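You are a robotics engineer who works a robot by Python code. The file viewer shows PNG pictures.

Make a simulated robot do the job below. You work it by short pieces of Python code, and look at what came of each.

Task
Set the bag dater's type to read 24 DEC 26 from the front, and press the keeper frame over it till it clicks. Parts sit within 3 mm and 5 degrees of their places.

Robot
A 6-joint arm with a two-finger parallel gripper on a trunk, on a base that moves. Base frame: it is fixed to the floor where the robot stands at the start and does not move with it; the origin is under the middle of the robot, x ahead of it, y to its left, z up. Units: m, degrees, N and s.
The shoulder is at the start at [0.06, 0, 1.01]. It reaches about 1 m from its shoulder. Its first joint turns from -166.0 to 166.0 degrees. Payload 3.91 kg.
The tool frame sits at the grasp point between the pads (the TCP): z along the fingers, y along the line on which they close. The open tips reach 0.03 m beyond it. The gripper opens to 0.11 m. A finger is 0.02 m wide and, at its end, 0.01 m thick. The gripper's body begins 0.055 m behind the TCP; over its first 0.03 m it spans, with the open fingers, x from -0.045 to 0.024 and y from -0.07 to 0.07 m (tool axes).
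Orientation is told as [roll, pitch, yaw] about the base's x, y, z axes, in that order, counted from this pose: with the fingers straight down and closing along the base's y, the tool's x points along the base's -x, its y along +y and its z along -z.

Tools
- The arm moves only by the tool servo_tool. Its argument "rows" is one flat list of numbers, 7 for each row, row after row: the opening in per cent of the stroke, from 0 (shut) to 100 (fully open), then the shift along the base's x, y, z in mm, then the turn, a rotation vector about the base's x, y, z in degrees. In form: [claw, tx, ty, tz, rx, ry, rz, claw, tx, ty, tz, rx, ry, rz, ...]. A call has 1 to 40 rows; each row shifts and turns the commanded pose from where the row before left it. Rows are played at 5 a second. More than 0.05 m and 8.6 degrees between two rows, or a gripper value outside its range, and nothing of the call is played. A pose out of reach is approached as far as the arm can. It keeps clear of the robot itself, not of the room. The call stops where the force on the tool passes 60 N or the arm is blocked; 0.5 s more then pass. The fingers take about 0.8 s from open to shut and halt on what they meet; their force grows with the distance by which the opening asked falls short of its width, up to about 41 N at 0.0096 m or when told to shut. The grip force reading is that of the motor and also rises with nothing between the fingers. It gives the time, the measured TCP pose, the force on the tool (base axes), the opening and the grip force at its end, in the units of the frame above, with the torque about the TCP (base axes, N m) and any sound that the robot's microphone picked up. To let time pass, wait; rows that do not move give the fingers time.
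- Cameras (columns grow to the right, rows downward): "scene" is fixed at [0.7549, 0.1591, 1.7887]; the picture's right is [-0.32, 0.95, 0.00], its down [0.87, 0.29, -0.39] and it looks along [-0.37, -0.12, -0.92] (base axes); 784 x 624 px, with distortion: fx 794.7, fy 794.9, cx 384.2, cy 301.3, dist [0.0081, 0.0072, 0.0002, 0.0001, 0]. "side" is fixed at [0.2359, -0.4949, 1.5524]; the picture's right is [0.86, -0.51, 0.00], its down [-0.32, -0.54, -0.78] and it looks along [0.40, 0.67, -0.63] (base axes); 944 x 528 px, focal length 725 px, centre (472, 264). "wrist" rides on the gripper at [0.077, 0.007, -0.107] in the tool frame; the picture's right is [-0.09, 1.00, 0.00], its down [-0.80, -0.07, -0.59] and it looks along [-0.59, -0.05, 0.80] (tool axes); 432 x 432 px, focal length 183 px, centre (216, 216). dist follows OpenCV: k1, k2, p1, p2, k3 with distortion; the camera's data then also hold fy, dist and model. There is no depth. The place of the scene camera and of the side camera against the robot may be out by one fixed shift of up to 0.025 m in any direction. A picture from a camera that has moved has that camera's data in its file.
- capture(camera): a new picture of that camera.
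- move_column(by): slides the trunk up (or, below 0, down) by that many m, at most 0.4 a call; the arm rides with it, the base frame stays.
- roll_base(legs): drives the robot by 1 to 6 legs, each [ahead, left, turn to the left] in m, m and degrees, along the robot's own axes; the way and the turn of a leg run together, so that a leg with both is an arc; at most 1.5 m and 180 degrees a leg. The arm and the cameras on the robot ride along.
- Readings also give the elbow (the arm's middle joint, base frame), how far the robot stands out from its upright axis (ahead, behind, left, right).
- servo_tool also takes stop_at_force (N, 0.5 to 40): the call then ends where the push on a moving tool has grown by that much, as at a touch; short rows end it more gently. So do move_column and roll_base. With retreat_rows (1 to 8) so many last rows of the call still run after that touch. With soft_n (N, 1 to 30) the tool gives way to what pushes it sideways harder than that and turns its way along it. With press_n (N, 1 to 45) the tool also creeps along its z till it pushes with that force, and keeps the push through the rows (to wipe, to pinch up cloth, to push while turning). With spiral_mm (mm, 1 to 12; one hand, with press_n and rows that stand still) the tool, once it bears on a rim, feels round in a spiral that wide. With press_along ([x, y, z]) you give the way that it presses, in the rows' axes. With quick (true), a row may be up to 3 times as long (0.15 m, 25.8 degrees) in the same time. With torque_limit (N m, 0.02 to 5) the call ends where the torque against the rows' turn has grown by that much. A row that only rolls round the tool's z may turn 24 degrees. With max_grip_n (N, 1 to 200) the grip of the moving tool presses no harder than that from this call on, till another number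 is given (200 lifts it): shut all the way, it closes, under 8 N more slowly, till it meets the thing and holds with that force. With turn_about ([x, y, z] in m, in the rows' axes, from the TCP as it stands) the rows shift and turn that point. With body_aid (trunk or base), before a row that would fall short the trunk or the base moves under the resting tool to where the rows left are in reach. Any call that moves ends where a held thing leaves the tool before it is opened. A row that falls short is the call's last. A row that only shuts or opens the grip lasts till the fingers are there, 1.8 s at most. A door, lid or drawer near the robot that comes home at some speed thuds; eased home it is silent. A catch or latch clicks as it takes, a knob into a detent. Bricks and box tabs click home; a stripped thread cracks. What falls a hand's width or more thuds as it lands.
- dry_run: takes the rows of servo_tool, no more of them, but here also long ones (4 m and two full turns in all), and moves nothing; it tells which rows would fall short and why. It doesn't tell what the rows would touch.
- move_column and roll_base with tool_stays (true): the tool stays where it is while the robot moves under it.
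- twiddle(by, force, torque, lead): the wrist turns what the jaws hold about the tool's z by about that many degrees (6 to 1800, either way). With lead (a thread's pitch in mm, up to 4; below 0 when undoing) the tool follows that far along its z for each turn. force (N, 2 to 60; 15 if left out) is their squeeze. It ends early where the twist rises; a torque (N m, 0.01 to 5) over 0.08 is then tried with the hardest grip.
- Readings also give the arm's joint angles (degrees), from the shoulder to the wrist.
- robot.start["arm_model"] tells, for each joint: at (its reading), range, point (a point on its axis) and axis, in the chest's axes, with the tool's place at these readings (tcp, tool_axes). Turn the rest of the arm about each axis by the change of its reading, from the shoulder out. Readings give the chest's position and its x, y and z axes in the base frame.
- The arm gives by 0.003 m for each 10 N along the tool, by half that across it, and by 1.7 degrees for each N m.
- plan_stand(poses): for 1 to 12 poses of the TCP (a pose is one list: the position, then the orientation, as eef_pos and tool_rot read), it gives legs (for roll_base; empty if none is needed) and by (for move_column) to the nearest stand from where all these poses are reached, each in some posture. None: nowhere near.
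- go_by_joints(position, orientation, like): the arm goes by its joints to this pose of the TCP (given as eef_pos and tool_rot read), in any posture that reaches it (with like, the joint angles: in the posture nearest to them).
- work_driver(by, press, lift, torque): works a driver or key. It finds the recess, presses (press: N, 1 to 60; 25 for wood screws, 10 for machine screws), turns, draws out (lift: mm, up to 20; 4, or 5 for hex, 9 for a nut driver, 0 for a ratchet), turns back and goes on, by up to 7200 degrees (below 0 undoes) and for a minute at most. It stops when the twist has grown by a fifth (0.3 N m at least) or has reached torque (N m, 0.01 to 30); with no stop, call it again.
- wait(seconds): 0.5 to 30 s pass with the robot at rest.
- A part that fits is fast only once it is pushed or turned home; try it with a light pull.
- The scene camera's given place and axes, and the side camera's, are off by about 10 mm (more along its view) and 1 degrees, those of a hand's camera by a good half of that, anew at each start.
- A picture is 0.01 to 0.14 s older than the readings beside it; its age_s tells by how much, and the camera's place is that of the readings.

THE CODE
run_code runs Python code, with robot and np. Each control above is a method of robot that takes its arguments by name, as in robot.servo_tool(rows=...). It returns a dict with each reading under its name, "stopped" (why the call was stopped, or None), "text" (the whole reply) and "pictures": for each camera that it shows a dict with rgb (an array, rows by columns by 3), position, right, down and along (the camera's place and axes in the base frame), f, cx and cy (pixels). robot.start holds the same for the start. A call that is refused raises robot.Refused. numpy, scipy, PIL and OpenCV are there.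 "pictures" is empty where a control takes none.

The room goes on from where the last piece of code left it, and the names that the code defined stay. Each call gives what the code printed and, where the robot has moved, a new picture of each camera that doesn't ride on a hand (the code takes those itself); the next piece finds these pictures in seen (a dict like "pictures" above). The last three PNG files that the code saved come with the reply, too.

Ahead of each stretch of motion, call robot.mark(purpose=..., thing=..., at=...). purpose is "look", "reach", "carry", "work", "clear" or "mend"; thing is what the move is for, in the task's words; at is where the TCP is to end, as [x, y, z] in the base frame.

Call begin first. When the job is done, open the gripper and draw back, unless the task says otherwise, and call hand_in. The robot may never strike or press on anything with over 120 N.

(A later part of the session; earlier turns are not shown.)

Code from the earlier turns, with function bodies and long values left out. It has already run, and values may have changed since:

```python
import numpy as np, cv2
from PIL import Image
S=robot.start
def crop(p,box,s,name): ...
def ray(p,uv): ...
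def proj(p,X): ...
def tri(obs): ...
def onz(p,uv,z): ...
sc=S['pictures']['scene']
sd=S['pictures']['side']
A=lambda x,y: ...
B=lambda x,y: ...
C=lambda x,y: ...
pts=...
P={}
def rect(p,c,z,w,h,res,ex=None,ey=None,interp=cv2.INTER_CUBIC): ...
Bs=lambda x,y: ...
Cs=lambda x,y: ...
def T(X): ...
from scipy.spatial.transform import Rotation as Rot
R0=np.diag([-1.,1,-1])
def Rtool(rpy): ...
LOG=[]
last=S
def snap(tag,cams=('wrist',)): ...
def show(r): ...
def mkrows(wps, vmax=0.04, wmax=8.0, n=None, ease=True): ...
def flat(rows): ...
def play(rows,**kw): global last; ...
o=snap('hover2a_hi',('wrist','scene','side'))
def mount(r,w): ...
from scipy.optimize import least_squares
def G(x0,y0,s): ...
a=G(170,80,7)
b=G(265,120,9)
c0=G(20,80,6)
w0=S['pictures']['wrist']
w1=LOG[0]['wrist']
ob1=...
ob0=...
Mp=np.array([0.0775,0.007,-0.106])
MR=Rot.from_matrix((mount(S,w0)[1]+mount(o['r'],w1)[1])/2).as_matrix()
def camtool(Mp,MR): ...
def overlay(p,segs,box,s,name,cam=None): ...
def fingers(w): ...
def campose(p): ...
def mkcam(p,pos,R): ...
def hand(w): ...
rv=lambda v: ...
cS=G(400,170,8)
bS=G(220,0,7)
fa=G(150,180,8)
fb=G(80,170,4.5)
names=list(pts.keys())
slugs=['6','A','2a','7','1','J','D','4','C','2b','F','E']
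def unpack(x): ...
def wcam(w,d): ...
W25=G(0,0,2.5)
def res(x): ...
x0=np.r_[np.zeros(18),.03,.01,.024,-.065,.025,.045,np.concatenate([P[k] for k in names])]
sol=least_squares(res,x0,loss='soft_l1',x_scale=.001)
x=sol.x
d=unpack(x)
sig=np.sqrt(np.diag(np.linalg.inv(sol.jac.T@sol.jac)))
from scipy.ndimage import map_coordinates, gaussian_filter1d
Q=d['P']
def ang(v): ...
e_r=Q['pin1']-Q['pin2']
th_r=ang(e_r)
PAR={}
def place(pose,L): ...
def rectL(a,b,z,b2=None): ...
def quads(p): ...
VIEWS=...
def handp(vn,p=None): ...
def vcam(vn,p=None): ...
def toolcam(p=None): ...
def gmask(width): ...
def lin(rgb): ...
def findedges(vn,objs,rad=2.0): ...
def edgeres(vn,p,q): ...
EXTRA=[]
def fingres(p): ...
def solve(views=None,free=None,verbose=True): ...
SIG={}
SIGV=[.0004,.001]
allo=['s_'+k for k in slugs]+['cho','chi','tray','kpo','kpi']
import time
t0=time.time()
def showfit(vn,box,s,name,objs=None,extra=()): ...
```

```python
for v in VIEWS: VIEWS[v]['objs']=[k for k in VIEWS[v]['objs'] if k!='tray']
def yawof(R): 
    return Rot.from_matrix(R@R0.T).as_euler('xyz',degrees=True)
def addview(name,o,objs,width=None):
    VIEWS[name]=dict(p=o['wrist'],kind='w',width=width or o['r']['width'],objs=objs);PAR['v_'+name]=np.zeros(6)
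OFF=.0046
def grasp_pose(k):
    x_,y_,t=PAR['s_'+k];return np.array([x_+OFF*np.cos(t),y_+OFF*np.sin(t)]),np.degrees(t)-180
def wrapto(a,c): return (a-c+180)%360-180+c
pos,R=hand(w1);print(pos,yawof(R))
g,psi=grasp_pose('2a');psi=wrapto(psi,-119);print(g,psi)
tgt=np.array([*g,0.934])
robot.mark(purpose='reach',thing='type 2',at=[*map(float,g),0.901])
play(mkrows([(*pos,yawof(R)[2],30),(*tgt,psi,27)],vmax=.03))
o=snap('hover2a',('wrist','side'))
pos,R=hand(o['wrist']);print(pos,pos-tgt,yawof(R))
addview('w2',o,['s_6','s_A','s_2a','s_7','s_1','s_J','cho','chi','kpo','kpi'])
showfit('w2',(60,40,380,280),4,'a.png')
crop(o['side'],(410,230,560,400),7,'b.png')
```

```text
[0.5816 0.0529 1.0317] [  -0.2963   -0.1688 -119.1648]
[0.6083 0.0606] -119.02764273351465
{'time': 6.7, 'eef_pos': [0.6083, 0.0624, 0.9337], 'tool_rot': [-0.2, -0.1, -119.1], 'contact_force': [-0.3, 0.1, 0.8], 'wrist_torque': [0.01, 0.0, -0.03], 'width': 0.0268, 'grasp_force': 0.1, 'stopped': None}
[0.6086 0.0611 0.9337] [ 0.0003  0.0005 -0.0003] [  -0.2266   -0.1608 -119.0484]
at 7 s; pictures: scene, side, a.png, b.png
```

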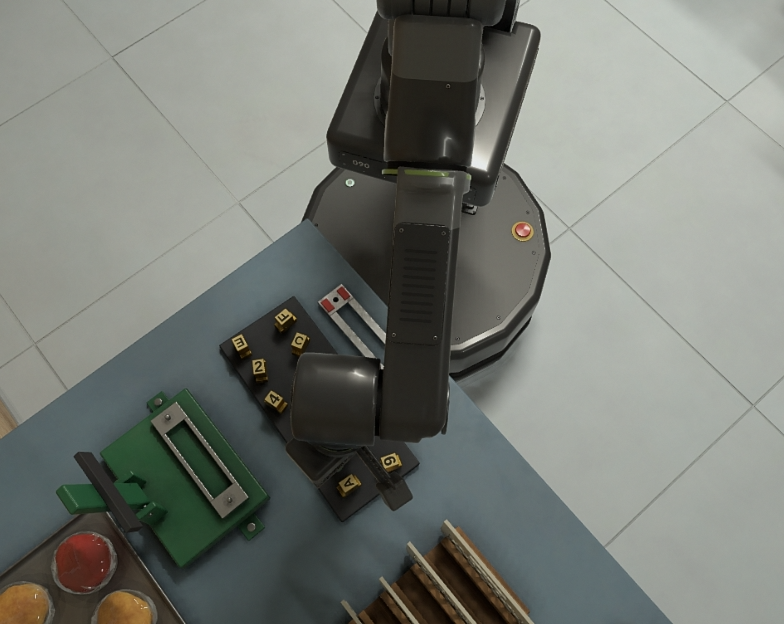

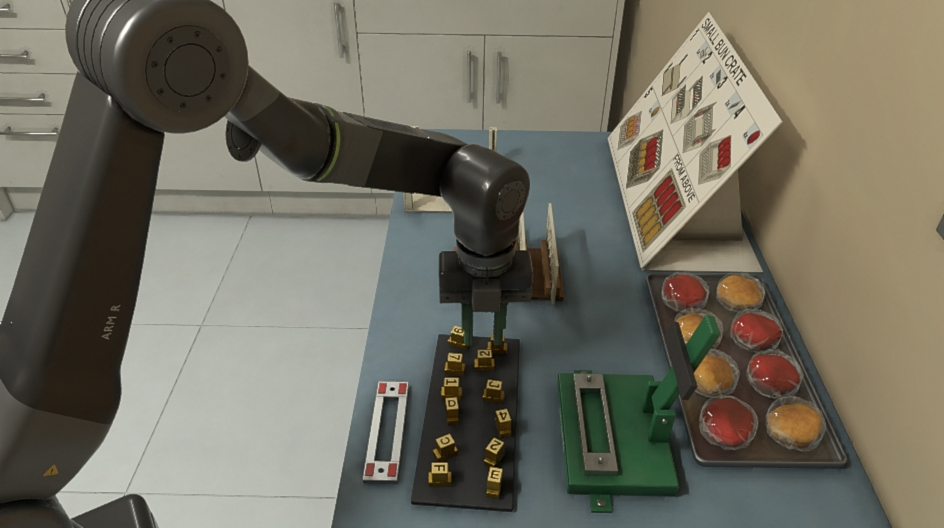

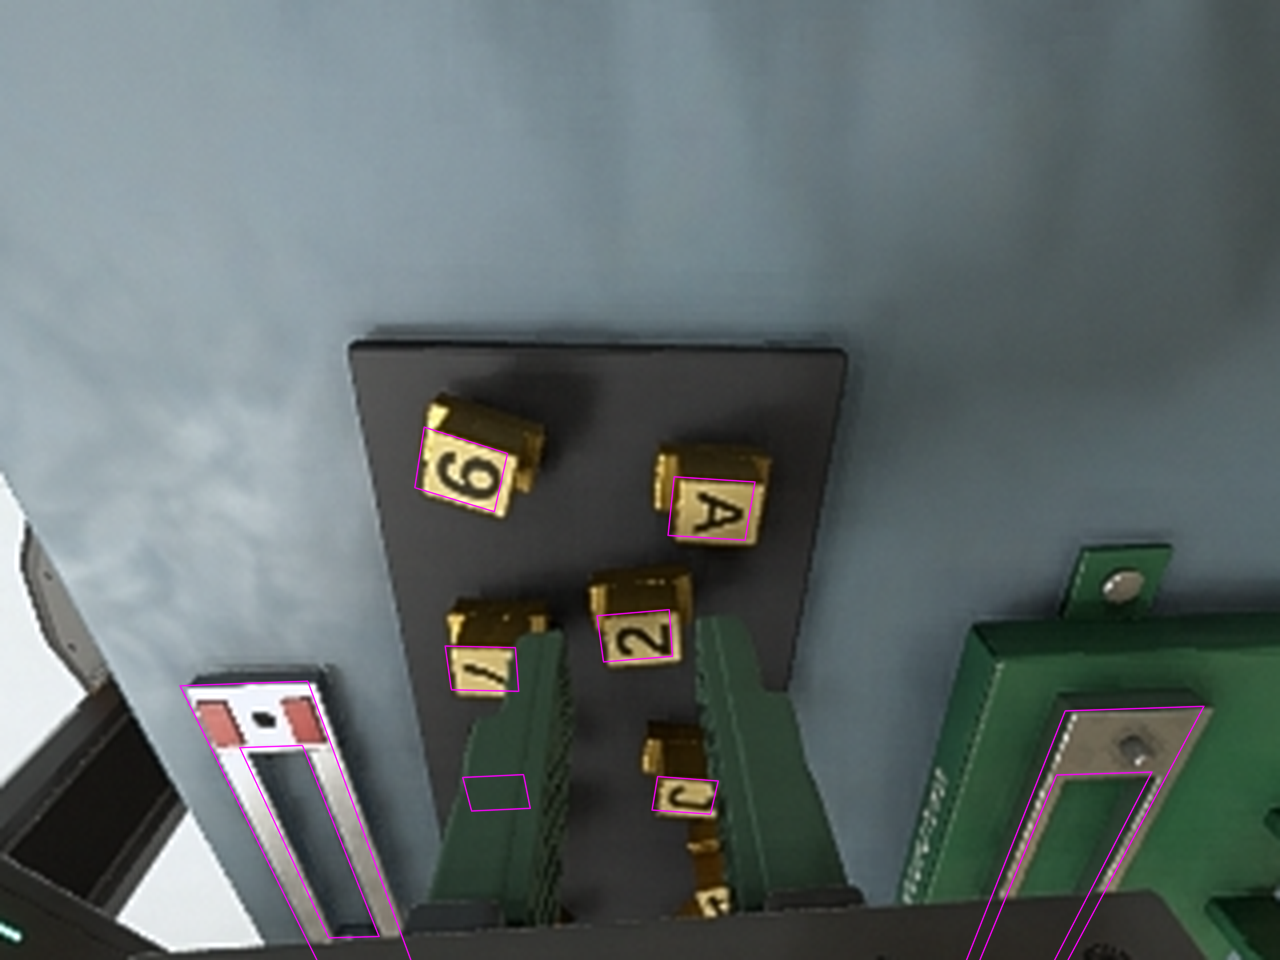

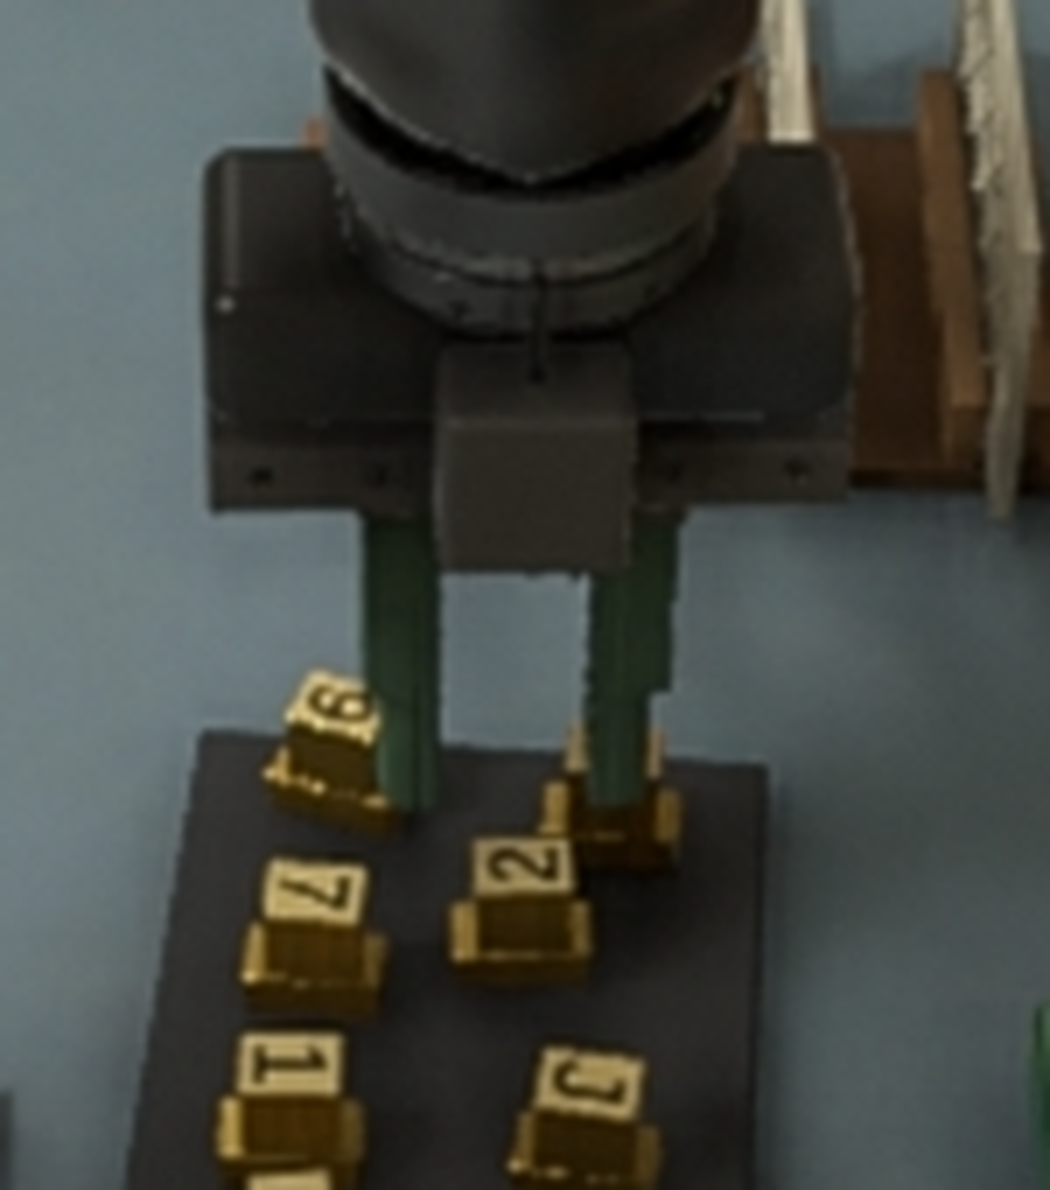

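```python
SIGV=[.0009,.002]
for k in('tray','trayd','base'):
    pass
VIEWS['w2']['objs']=['s_6','s_A','s_2a','s_7','s_J','cho','chi','kpo','kpi']
def locate(vn,rads=(3.5,2,1.2),objs=None):
    old=list(SIGV);SIGV[:]=[.003,.003]
    for rad in rads:
        findedges(vn,objs or VIEWS[vn]['objs'],rad);solve([vn],['v_'+vn],verbose=rad==rads[-1])
    SIGV[:]=old
locate('w2')
print(PAR['v_w2'])
G2=G(410,230,7)
def ex2(p):
    tz,tx=p['fing'];sx,sz,y1,y2=p['scr'];c=vcam('sd',p);pos,R=handp('w2',p);h=.0134
    return ((proj(c,pos+np.array([(-sx,-y2,sz),(-sx,-y1,sz),(-sx,y1,sz),(-sx,y2,sz),(-tx,-h,tz),(-tx,h,tz)])@R.T)-[G2(261,476),G2(378,474),G2(670,470),G2(797,468),G2(437,809),G2(590,807)])/.5).ravel()
EXTRA.append(ex2)
solve()
for v in VIEWS: findedges(v,VIEWS[v]['objs'],1.0)
solve()
for k in PAR: print(k,PAR[k],(SIG[k]*1000).round(2))
print(np.round(ex2(PAR),1),np.round(fingres(PAR),1))
def intool(vn,k):
    pos,R=handp(vn);s=PAR[k];X=R.T@(np.array([s[0],s[1],PAR['slug'][2]])-pos);return X*1000,wrapto(np.degrees(s[2])-180-yawof(R)[2],0)
print(intool('w2','s_2a'))
showfit('w2',(150,130,280,260),9,'a.png')
```

```text
{'w2': (246, 0.5)}
[-0.0011  0.0017 -0.0007  0.0006  0.0009 -0.0012]
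{'sc': (534, 0.24), 'sd': (473, 0.48), 'w0': (136, 0.79), 'w1': (353, 0.43), 'w2': (246, 0.45)}
{'sc': (487, 0.23), 'sd': (440, 0.45), 'w0': (88, 0.75), 'w1': (312, 0.45), 'w2': (245, 0.45)}
s_6 [0.5988 0.1103 0.6536] [0.57 0.57 4.99]
s_A [ 0.6378  0.0733 -2.2349] [0.61 0.6  5.09]
s_2a [0.6064 0.0559 1.0603] [0.59 0.61 6.07]
s_7 [ 0.5694  0.0697 -2.2022] [0.57 0.59 7.21]
s_1 [ 0.5445  0.0351 -2.1096] [0.6  0.63 8.03]
s_J [ 0.5882  0.0039 -2.2677] [0.62 0.67 7.4 ]
s_D [ 0.5279  0.0047 -0.4056] [0.63 0.67 7.93]
s_4 [ 0.5716 -0.0432 -3.42  ] [0.67 0.75 8.36]
s_C [ 0.4936 -0.0402  1.5108] [0.69 0.75 8.09]
s_2b [ 0.5398 -0.0751 -4.2369] [0.71 0.81 8.55]
s_F [ 0.4702 -0.0692 -2.0914] [0.75 0.82 7.94]
s_E [ 0.5186 -0.1082 -0.7387] [0.76 0.88 7.62]
slug [0.0065 0.0086 0.8859] [0.03 0.04 1.3 ]
ch [ 0.6639 -0.101  -2.1302] [0.79 0.88 2.18]
chd [0.0725 0.0181 0.0495 0.0135 0.8829] [0.2  0.07 0.15 0.06 1.31]
base [ 0.084  -0.036   0.086   0.8707] [50. 50. 50. 50.]
tray [ 0.5541  0.0022 -2.1912] [50. 50. 50.]
trayd [0.1349 0.0577 0.8567] [50. 50. 50.]
kp [ 0.4521  0.0319 -2.1294] [0.67 0.67 2.22]
kpd [0.0743 0.0193 0.0498 0.0103 0.8589] [0.21 0.07 0.15 0.06 1.33]
c_sc [ 0.01    0.002   0.0148  0.0012 -0.0129 -0.0093] [1.4  1.78 2.42 1.84 1.38 2.04]
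c_sd [ 0.0101 -0.0115  0.0169 -0.0029 -0.0055 -0.0091] [1.74 1.97 1.88 0.74 0.8  2.05]
mount [ 0.0096 -0.0007  0.0017 -0.0029 -0.0034  0.0066] [0.29 0.19 1.09 0.97 1.28 1.87]
fing [0.029  0.0097] [0.99 0.34]
scr [ 0.0229 -0.0641  0.0251  0.0457] [0.39 1.1  0.17 0.29]
bias [0.2137 0.3535 0.3034] [21.86 20.03 19.04]
v_w0 [ 0.0005 -0.0009 -0.     -0.0022 -0.0007 -0.0012] [0.71 0.77 0.71 1.32 1.51 1.27]
v_w1 [ 0.0002 -0.0002  0.     -0.0008 -0.0018  0.0016] [0.58 0.6  0.56 1.26 1.15 1.21]
v_w2 [-0.0008  0.0011 -0.      0.0003  0.0001 -0.0001] [0.58 0.59 0.63 1.28 1.18 1.21]
[-0.1  0.2  1.1  0.3  1.7  0.3 -0.1  0.4  1.4 -0.  -0.7 -0.1] [ 1.1 -0.4 -0.5  0.8  0.  -0.5 -1.1 -0.2 -0.7 -0.6  0.4  0.4  0.3 -0.5 -0.6  0.7 -0.1 -0.3  0.5 -0.2 -0.  -0.3  0.4 -0.3  1.2 -0.  -0.9  0.  -0.4 -0.5 -0.2
 -0.8  0.  -0.  -0.6]
(array([-5.991 ,  1.9925, 47.8251]), np.float64(-0.19432992475950073))
at 7 s; pictures: a.png
```

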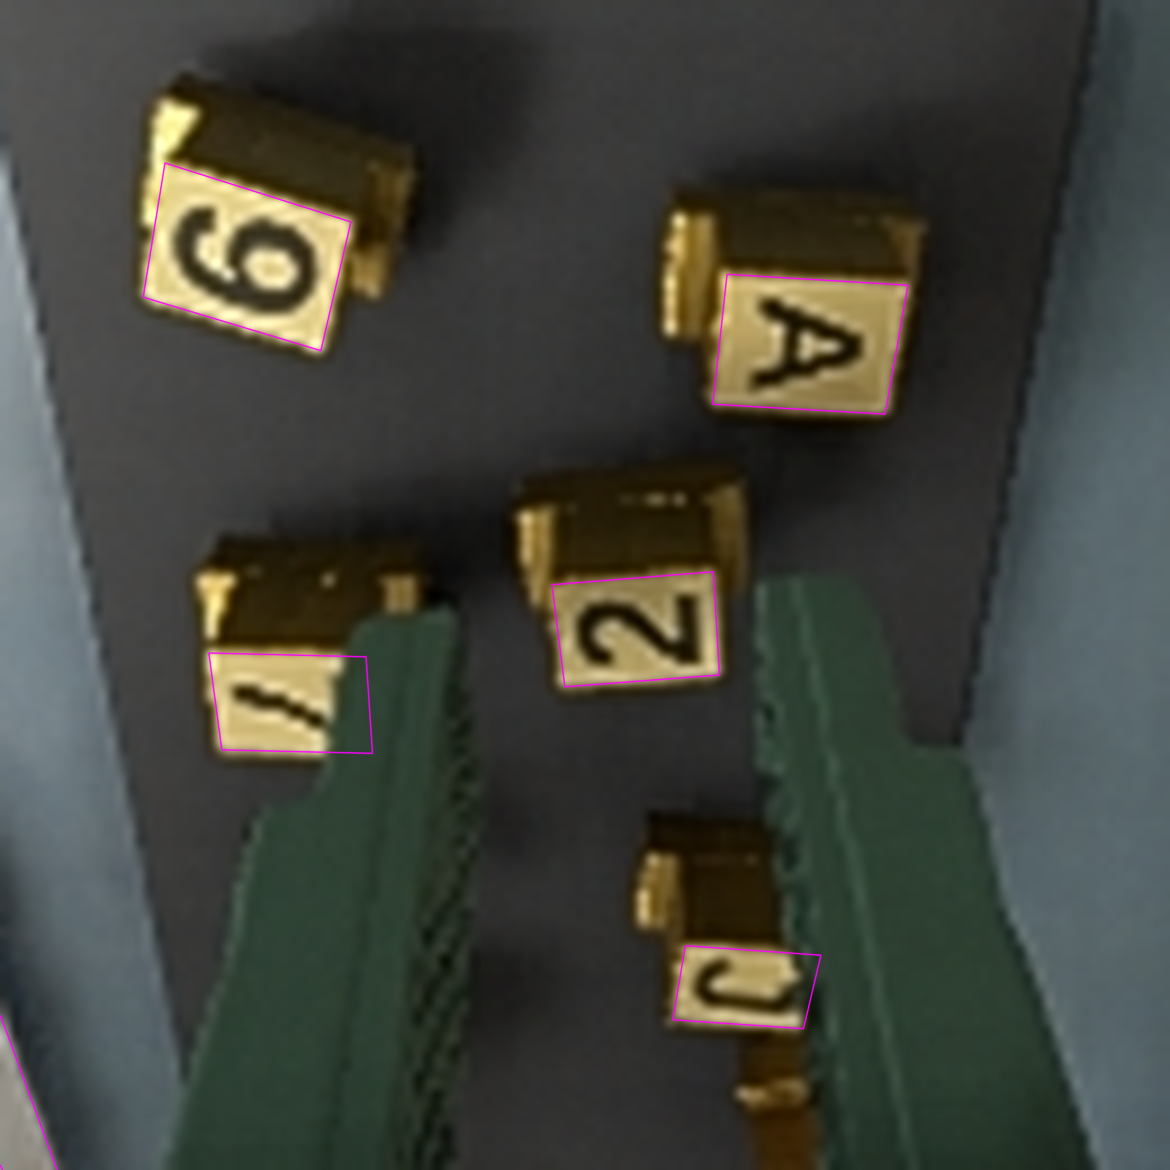

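```python
def descend_rows(dv,dyaw,op,tilt=(0,0),fr=(.3,.35,.25,.1),lat=(.6,.4,0,0)):
    return [[op/1.1,dv[0]*1000*l,dv[1]*1000*l,dv[2]*1000*f,tilt[0]*l,tilt[1]*l,dyaw*l] for f,l in zip(fr,lat)]
ZG=.016
def grip_from(vn,k,op=27,N=20):
    pos,R=handp(vn);g,psi=grasp_pose(k);e=yawof(R)
    tgt=np.array([*g,PAR['slug'][2]+ZG]);print('delta',(tgt-pos)*1000,wrapto(psi-e[2],0),e)
    rows=descend_rows(tgt-pos,wrapto(psi-e[2],0),op)
    return rows,tgt
rows,tgt=grip_from('w2','2a')
rows[0][4]+=.2;rows[0][5]+=.15
robot.mark(purpose='reach',thing='type 2',at=tgt.tolist())
play(rows+[[0,0,0,0,0,0,0]],max_grip_n=20)
o=snap('grip2a',('wrist','side'))
addview('w3',o,['s_6','s_A','s_7','cho','chi','kpo','kpi'])
locate('w3');print(PAR['v_w3'],handp('w3')[0]-tgt,yawof(handp('w3')[1]))
showfit('w3',(150,150,280,280),9,'a.png',objs=['s_6','s_A','s_2a'])
crop(o['side'],(440,310,530,390),12,'b.png')
```

```text
delta [  0.8455  -2.2009 -31.8175] -0.19432992475950073 [  -0.2397   -0.1464 -119.0569]
{'time': 8.7, 'eef_pos': [0.6082, 0.061, 0.9033], 'tool_rot': [-0.3, -0.2, -119.1], 'contact_force': [0.0, 0.2, 1.4], 'wrist_torque': [-0.02, -0.01, -0.01], 'width': 0.0172, 'grasp_force': 19.1, 'stopped': None}
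{'w3': (195, 0.56)}
[ 0.0002  0.0006  0.0012 -0.0005 -0.0012 -0.0005] [-0.0003  0.0004  0.0015] [  -0.3195   -0.2598 -119.0275]
at 9 s; pictures: scene, side, a.png, b.png
```

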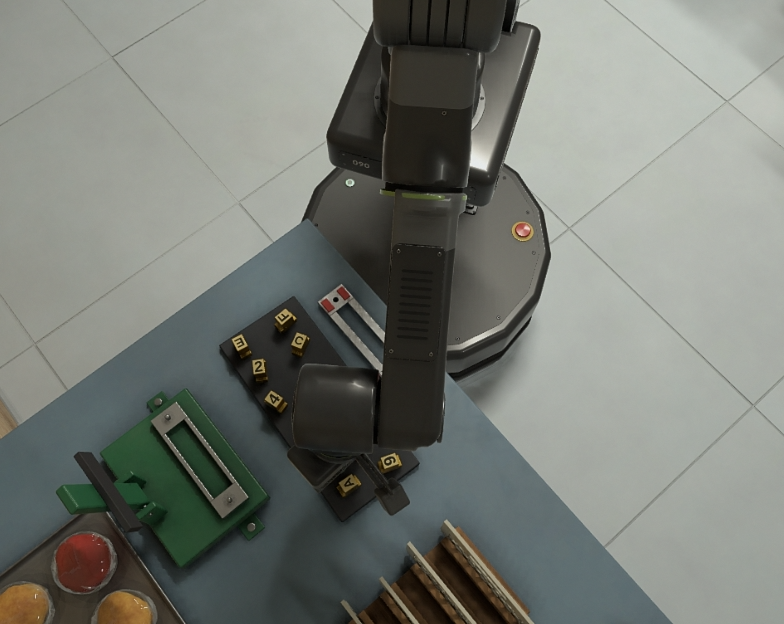

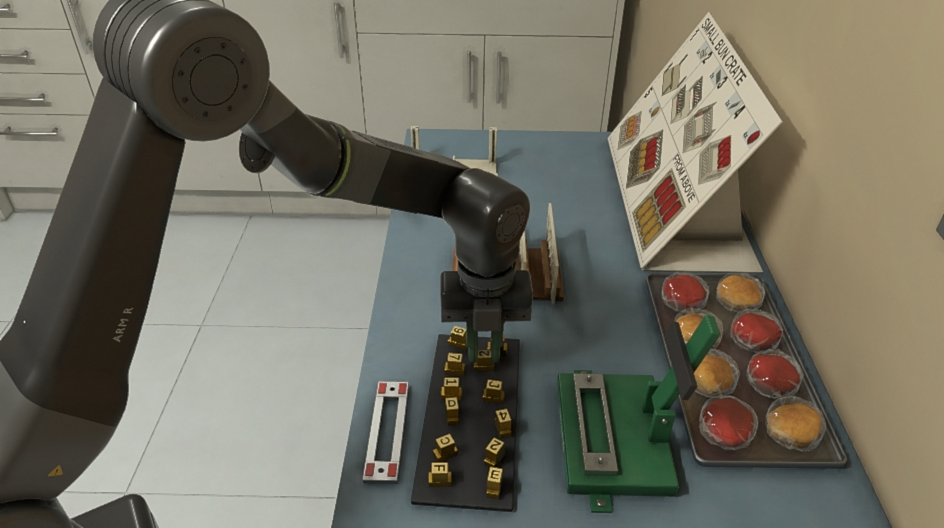

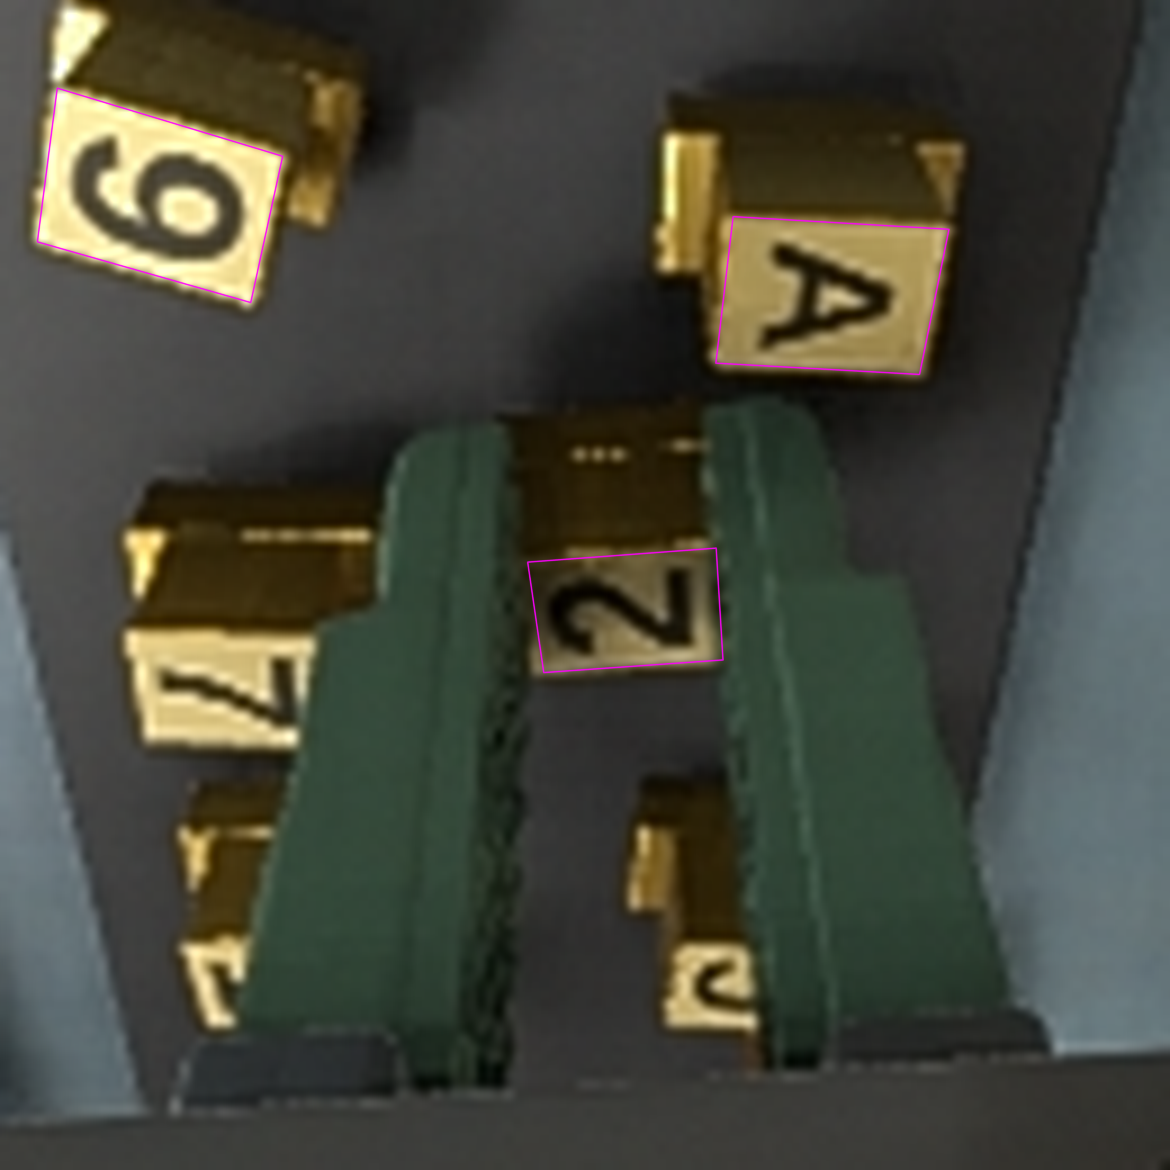

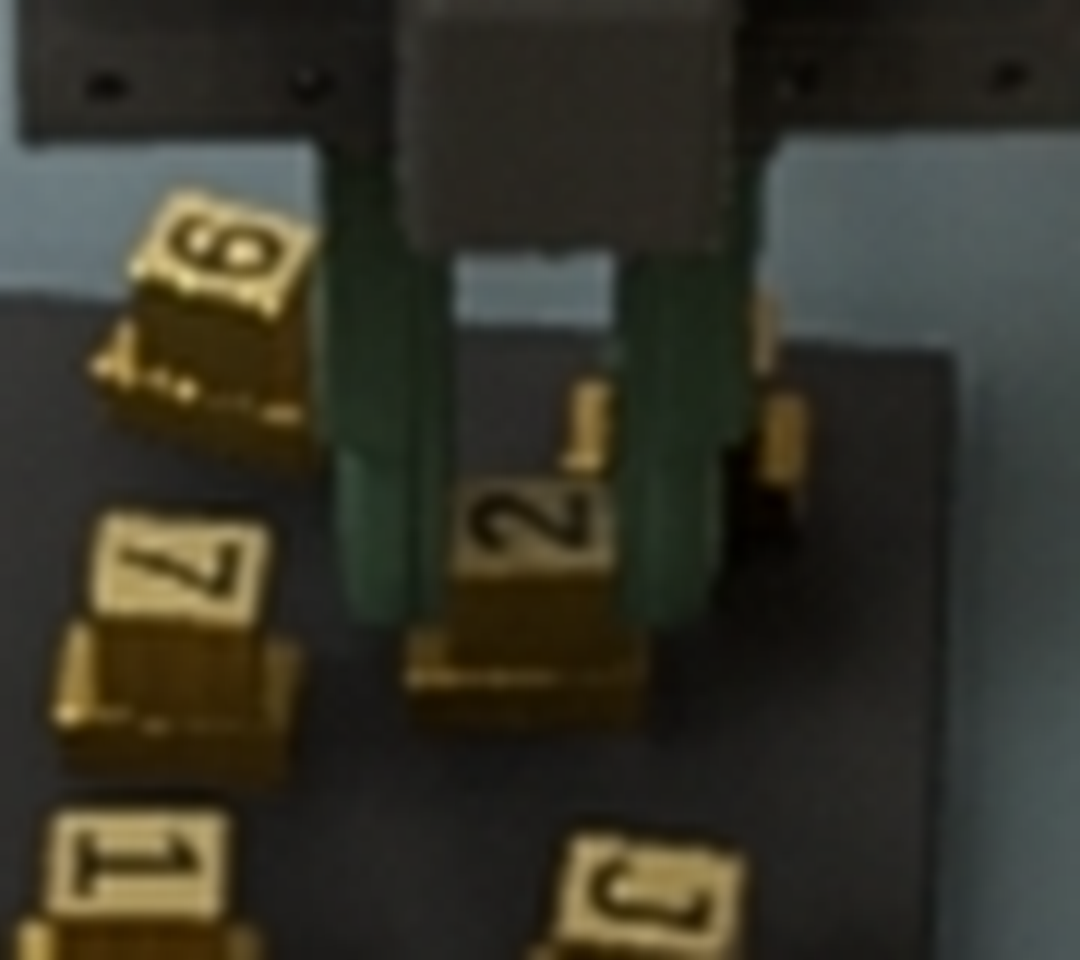

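```python
print(intool('w3','s_2a'))
def slugsegs(pose,zt,w=.0068,dd=.009,D=.0125,H=.030,hf=.010):
    S_=[]
    for L in(rectL(w,dd,zt),rectL(w,D,zt-H+hf),rectL(w,D,zt-H)):
        q=place(pose,L);S_.append(np.r_[q,q[:1]])
    return S_
zt=PAR['slug'][2]
c3=vcam('w3')
overlay(VIEWS['w3']['p'],slugsegs(PAR['s_A'],zt),(212,152,268,200),20,'a.png',c3)
crop(VIEWS['w3']['p'],(212,152,268,200),20,'b.png')
overlay(sd,sum([slugsegs(PAR['s_'+k],zt) for k in('F','E','C','2b')],[]),(420,428,512,502),14,'c.png',vcam('sd'))
```

```text
(array([-4.7813,  0.5116, 17.5099]), np.float64(-0.2236698842820033))
at 9 s; pictures: a.png, b.png, c.png
```

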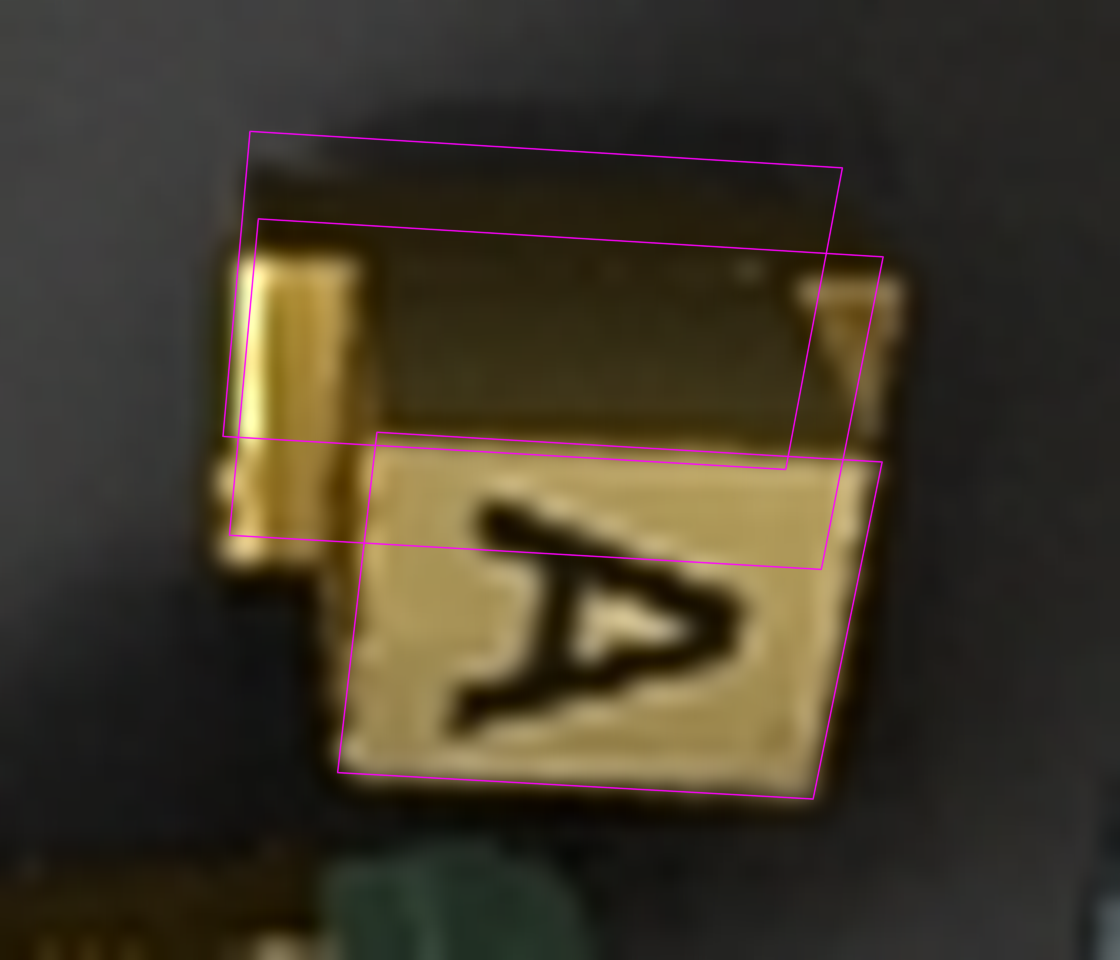

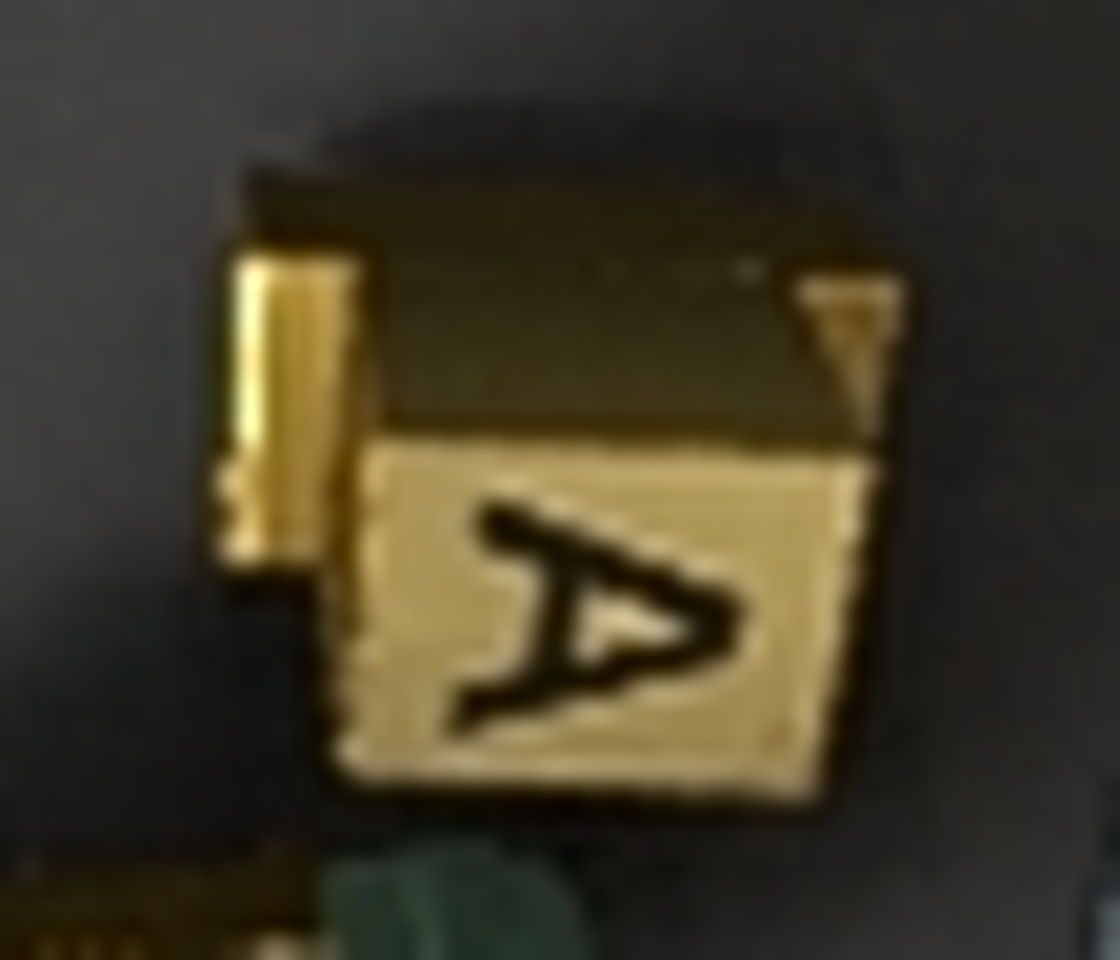

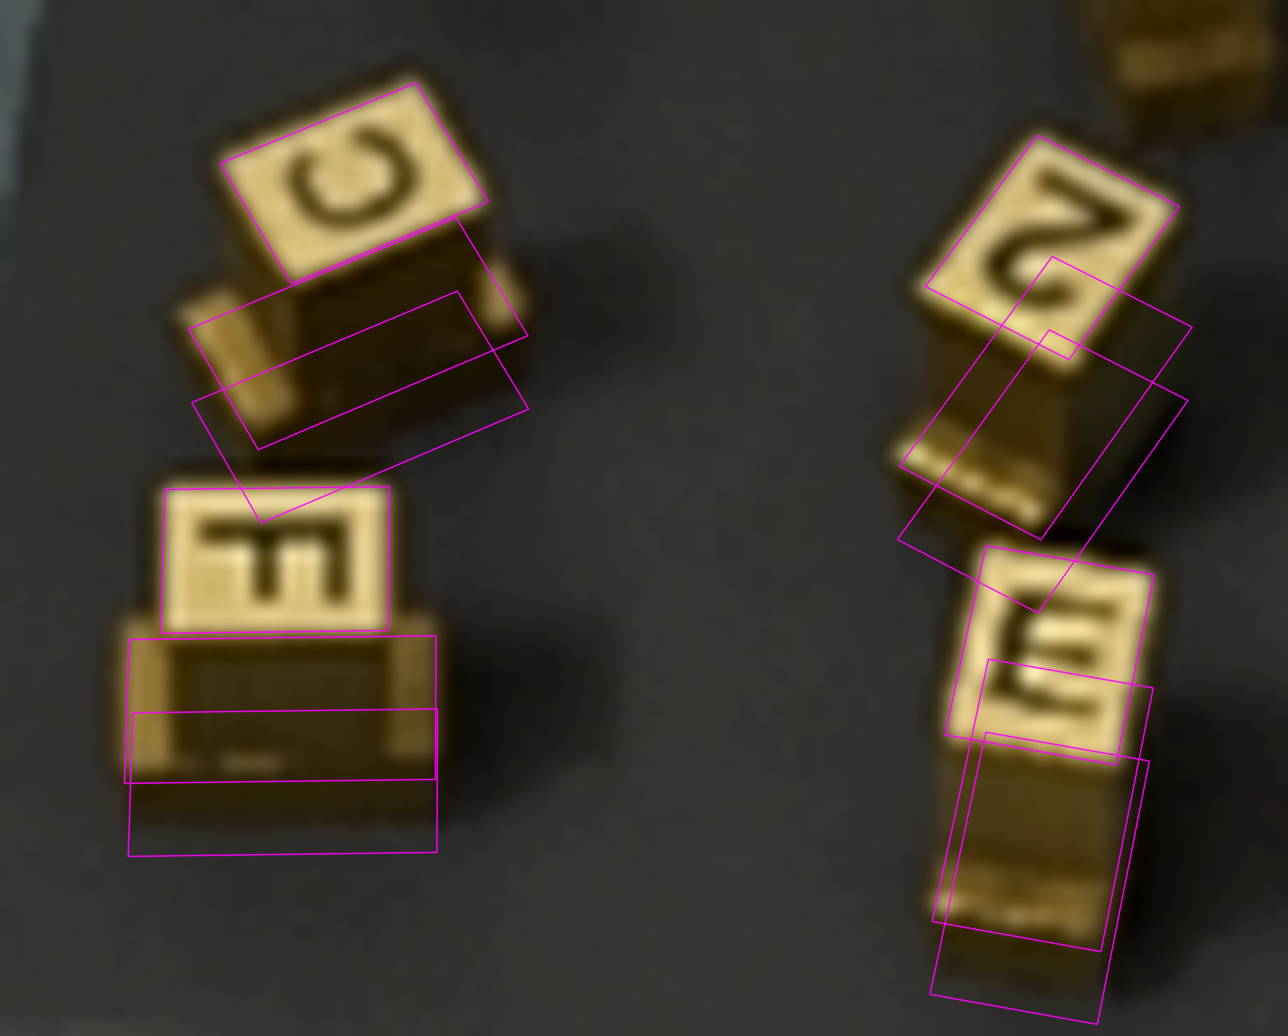

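```python
def chan():
    x_,y_,t=PAR['ch'];return np.array([x_,y_,0]),np.array([np.cos(t),np.sin(t),0]),np.array([-np.sin(t),np.cos(t),0]),np.degrees(t)-180+360
def toch(X):
    o_,a,b,_=chan();X=np.array(X)-o_;return np.array([X@a,X@b,X[2]-PAR['chd'][4]])*1000
def fromch(r,u,h):
    o_,a,b,_=chan();return o_+a*r/1000+b*u/1000+np.array([0,0,PAR['chd'][4]+h/1000])
HS=26.
held=dict(x=-4.8,z=17.5,yaw=0)
def carry(vn,r,h=4,hi=None):
    pos,R=handp(vn);ps=yawof(R)[2];ps=wrapto(ps,CUR['psi']);pp=chan()[3]
    end=fromch(r-held['x'],0,h+HS+held['z']);top=fromch(r-held['x'],0,(hi or 22)+HS+held['z'])
    zc=top[2]+.004;dp=pp-ps;sg=np.sign(dp)
    a=pos+[0,0,.033];m=(a+top)/2;m[2]=zc+.004
    def mk(wps,**k): return mkrows(wps,**k)
    up=[[0,0,0,6,0,0,0],[0,0,0,13,0,0,0],[0,0,0,14,0,0,sg*3]]
    rows=mkrows([(*a,ps+sg*3,0),(*m,ps+dp*.56,0),(*top,pp,0)],vmax=.03,wmax=8.3,ease=False)
    dz=(end-top)[2]*1000
    rows=up+rows+[[0,0,0,dz*.65,0,0,0],[0,0,0,dz*.35,0,0,0]]
    CUR['psi']=pp
    return rows,end
CUR={'psi':-119}
print(chan())
rows,end=carry('w3',-41.0,h=5)
print(len(rows),np.round(np.array(rows)[:,1:],1))
print(robot.dry_run(rows=flat(rows))['text'])
robot.mark(purpose='carry',thing='type 2',at=fromch(-42.5+4.8,0,34.5).tolist())
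play(rows)
o=snap('hov1',('wrist','side'))
addview('w4',o,['cho','chi','s_4','s_J','s_2b','s_E','s_C','s_D','s_F'])
showfit('w4',(60,60,340,280),4.5,'a.png')
print(last['joint angles'])
```

```text
(array([ 0.6639, -0.101 ,  0.    ]), array([-0.5307, -0.8476,  0.    ]), array([ 0.8476, -0.5307,  0.    ]), np.float64(57.948820269533485))
26 [[  0.    0.    6.    0.    0.    0. ]
 [  0.    0.   13.    0.    0.    0. ]
 [  0.    0.   14.    0.    0.    3. ]
 [  2.8  -5.    3.    0.    0.    8.3]
 [  2.9  -5.1   2.8   0.    0.    8.3]
 [  3.   -5.3   2.6   0.    0.    8.3]
 [  3.1  -5.4   2.4   0.    0.    8.3]
 [  3.1  -5.5   2.1   0.    0.    8.3]
 [  3.2  -5.6   1.9   0.    0.    8.3]
 [  3.3  -5.7   1.6   0.    0.    8.3]
 [  3.3  -5.9   1.3   0.    0.    8.3]
 [  3.4  -6.    1.    0.    0.    8.3]
 [  3.5  -6.1   0.7   0.    0.    8.3]
 [  3.5  -6.1   0.4   0.    0.    8.3]
 [  3.6  -6.2   0.1   0.    0.    8.3]
 [  3.7  -6.4  -0.1   0.    0.    8.3]
 [  3.8  -6.6  -0.3   0.    0.    8.3]
 [  3.8  -6.7  -0.4   0.    0.    8.3]
 [  3.9  -6.9  -0.6   0.    0.    8.3]
 [  4.   -7.   -0.8   0.    0.    8.3]
 [  4.1  -7.1  -1.    0.    0.    8.3]
 [  4.2  -7.3  -1.3   0.    0.    8.3]
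 [  4.2  -7.4  -1.6   0.    0.    8.3]
 [  4.3  -7.5  -1.9   0.    0.    8.3]
 [  0.    0.  -11.1   0.    0.    0. ]
 [  0.    0.   -6.    0.    0.    0. ]]
every row is in reach
{'time': 14.2, 'eef_pos': [0.6834, -0.0702, 0.9298], 'tool_rot': [0.0, 0.1, 57.5], 'contact_force': [0.4, 0.2, -1.5], 'wrist_torque': [-0.02, -0.04, -0.01], 'width': 0.0171, 'grasp_force': 19.2, 'stopped': None}
[0.5, 51.7, 0.0, 60.0, -0.1, 68.3, -57.9]
at 14 s; pictures: scene, side, a.png
```

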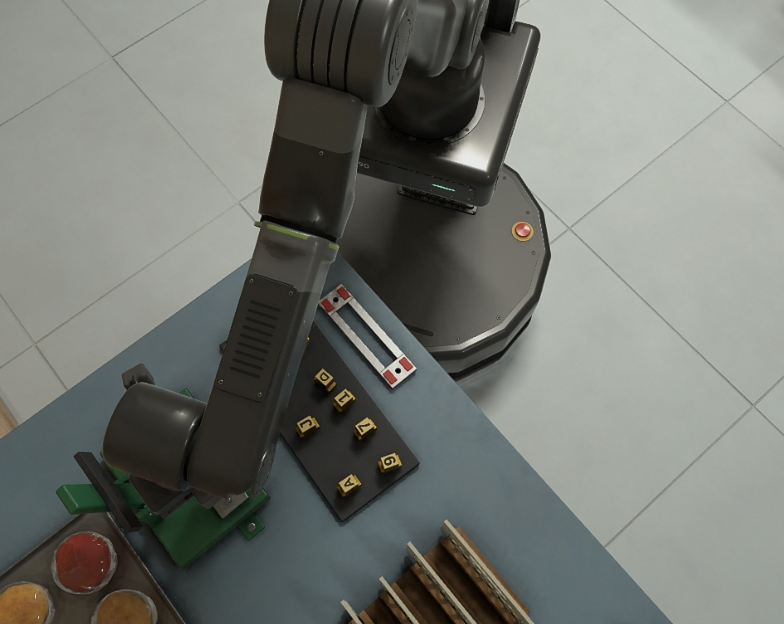

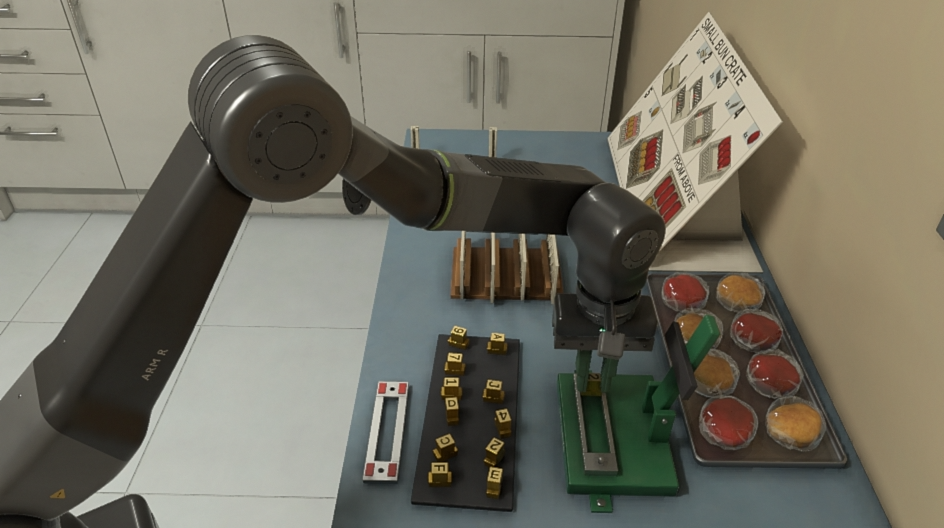

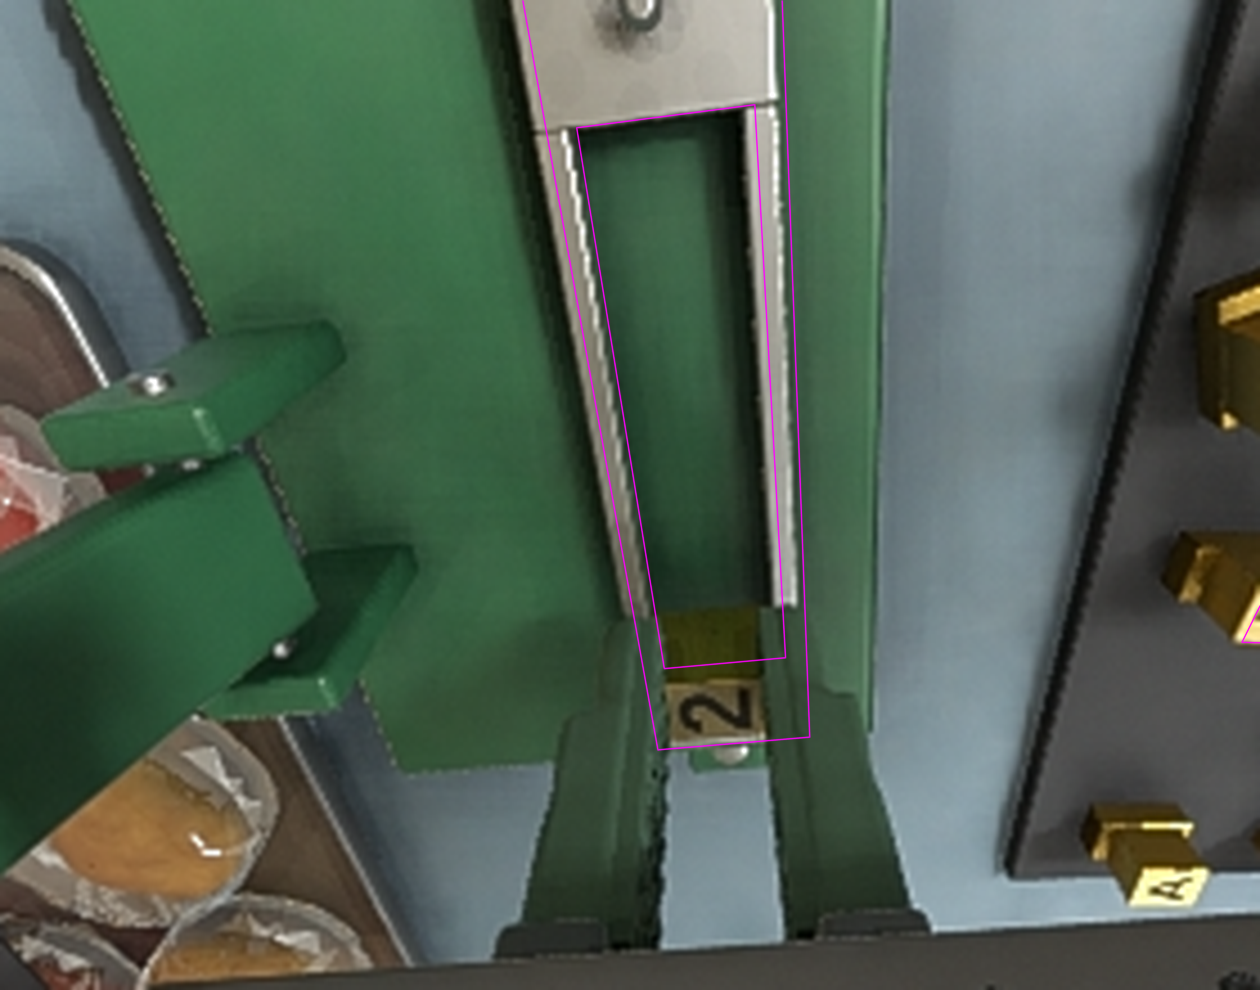

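```python
def heldmask():
    m=np.zeros((432,432),np.uint8)
    B=[(xx,yy,zz) for xx in(-.013,.004) for yy in(-.014,.014) for zz in(.015,.045)]
    cv2.fillConvexPoly(m,cv2.convexHull(np.round(proj(toolcam(),np.array(B))).astype(np.int32)),1);return cv2.dilate(m,np.ones((3,3),np.uint8))
VIEWS['w4']['mask']=heldmask();VIEWS['w4']['objs']=['cho','chi','s_4','s_J','s_2b','s_A','s_6','s_7','s_1','s_D']
locate('w4');print(PAR['v_w4'])
solve()
for v in VIEWS: findedges(v,VIEWS[v]['objs'],1.0)
solve()
for k in PAR:
    if k[:2]!='s_':print(k,PAR[k],(SIG[k]*1000).round(2))
def report(vn):
    pos,R=handp(vn);e=yawof(R)
    top=pos+R@np.array([held['x'],0,held['z']])/1000;bot=pos+R@np.array([held['x'],0,held['z']+HS])/1000
    print('top',toch(top),'bottom',toch(bot),'rot',e,'dyaw',wrapto(e[2]+held['yaw']-chan()[3],0));return toch(bot),wrapto(e[2]+held['yaw']-chan()[3],0)
print(intool('w3','s_2a'))
report('w4')
showfit('w4',(0,0,432,290),3.3,'a.png')
showfit('w4',(160,40,260,240),7,'b.png')
crop(o['side'],(560,340,640,420),13,'c.png')
```

```text
{'w4': (311, 0.78)}
[-0.0012  0.0009  0.0003  0.0008 -0.0025 -0.0012]
{'sc': (487, 0.25), 'sd': (440, 0.47), 'w0': (88, 0.78), 'w1': (312, 0.46), 'w2': (245, 0.45), 'w3': (195, 0.55), 'w4': (311, 0.53)}
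{'sc': (490, 0.26), 'sd': (440, 0.48), 'w0': (88, 0.79), 'w1': (313, 0.47), 'w2': (246, 0.44), 'w3': (200, 0.56), 'w4': (313, 0.53)}
slug [0.0066 0.0087 0.8852] [0.02 0.03 1.18]
ch [ 0.6644 -0.1017 -2.1304] [0.54 0.58 1.89]
chd [0.0727 0.0182 0.0494 0.0135 0.8821] [0.16 0.05 0.12 0.05 1.19]
base [ 0.084  -0.036   0.086   0.8707] [50. 50. 50. 50.]
tray [ 0.5541  0.0022 -2.1912] [50. 50. 50.]
trayd [0.1349 0.0577 0.8567] [50. 50. 50.]
kp [ 0.4518  0.0315 -2.1286] [0.54 0.51 1.96]
kpd [0.0746 0.0195 0.0498 0.0102 0.8582] [0.17 0.06 0.13 0.05 1.2 ]
c_sc [ 0.0106 -0.0015  0.0173  0.005  -0.0129 -0.009 ] [1.25 1.58 2.13 1.63 1.26 1.78]
c_sd [ 0.01   -0.0129  0.0187 -0.0038 -0.005  -0.0085] [1.45 1.52 1.71 0.67 0.76 1.79]
mount [ 0.0098 -0.0007  0.0014 -0.0029 -0.0027  0.0064] [0.25 0.17 1.08 0.82 1.02 1.7 ]
fing [0.0291 0.0098] [0.99 0.33]
scr [ 0.0229 -0.0642  0.0252  0.0459] [0.38 1.1  0.17 0.28]
bias [0.1433 0.2918 0.262 ] [15.45 14.99 15.14]
v_w0 [ 0.0004 -0.0008  0.     -0.0021 -0.0013 -0.0008] [0.69 0.74 0.67 1.26 1.38 1.14]
v_w1 [ 0.0003 -0.0007 -0.0001 -0.0002 -0.0018  0.0019] [0.43 0.44 0.44 1.15 1.02 0.95]
v_w2 [-0.0006  0.0008 -0.0004  0.0009  0.0001 -0.    ] [0.42 0.43 0.44 1.15 1.02 0.95]
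v_w3 [ 0.0005  0.0003  0.0008  0.0005 -0.0012 -0.0004] [0.42 0.43 0.46 1.13 1.   0.97]
v_w4 [-0.0006  0.0004 -0.0004  0.0008 -0.0014 -0.0003] [0.55 0.57 0.45 1.02 1.1  0.97]
(array([-4.9368,  0.4881, 17.8175]), np.float64(-0.1651548347605285))
top [-40.6954  -0.0321  30.0438] bottom [-40.6846  -0.044    4.0438] rot [ 0.0258  0.0242 57.4325] dyaw -0.5070693876171504
at 14 s; pictures: a.png, b.png, c.png
```

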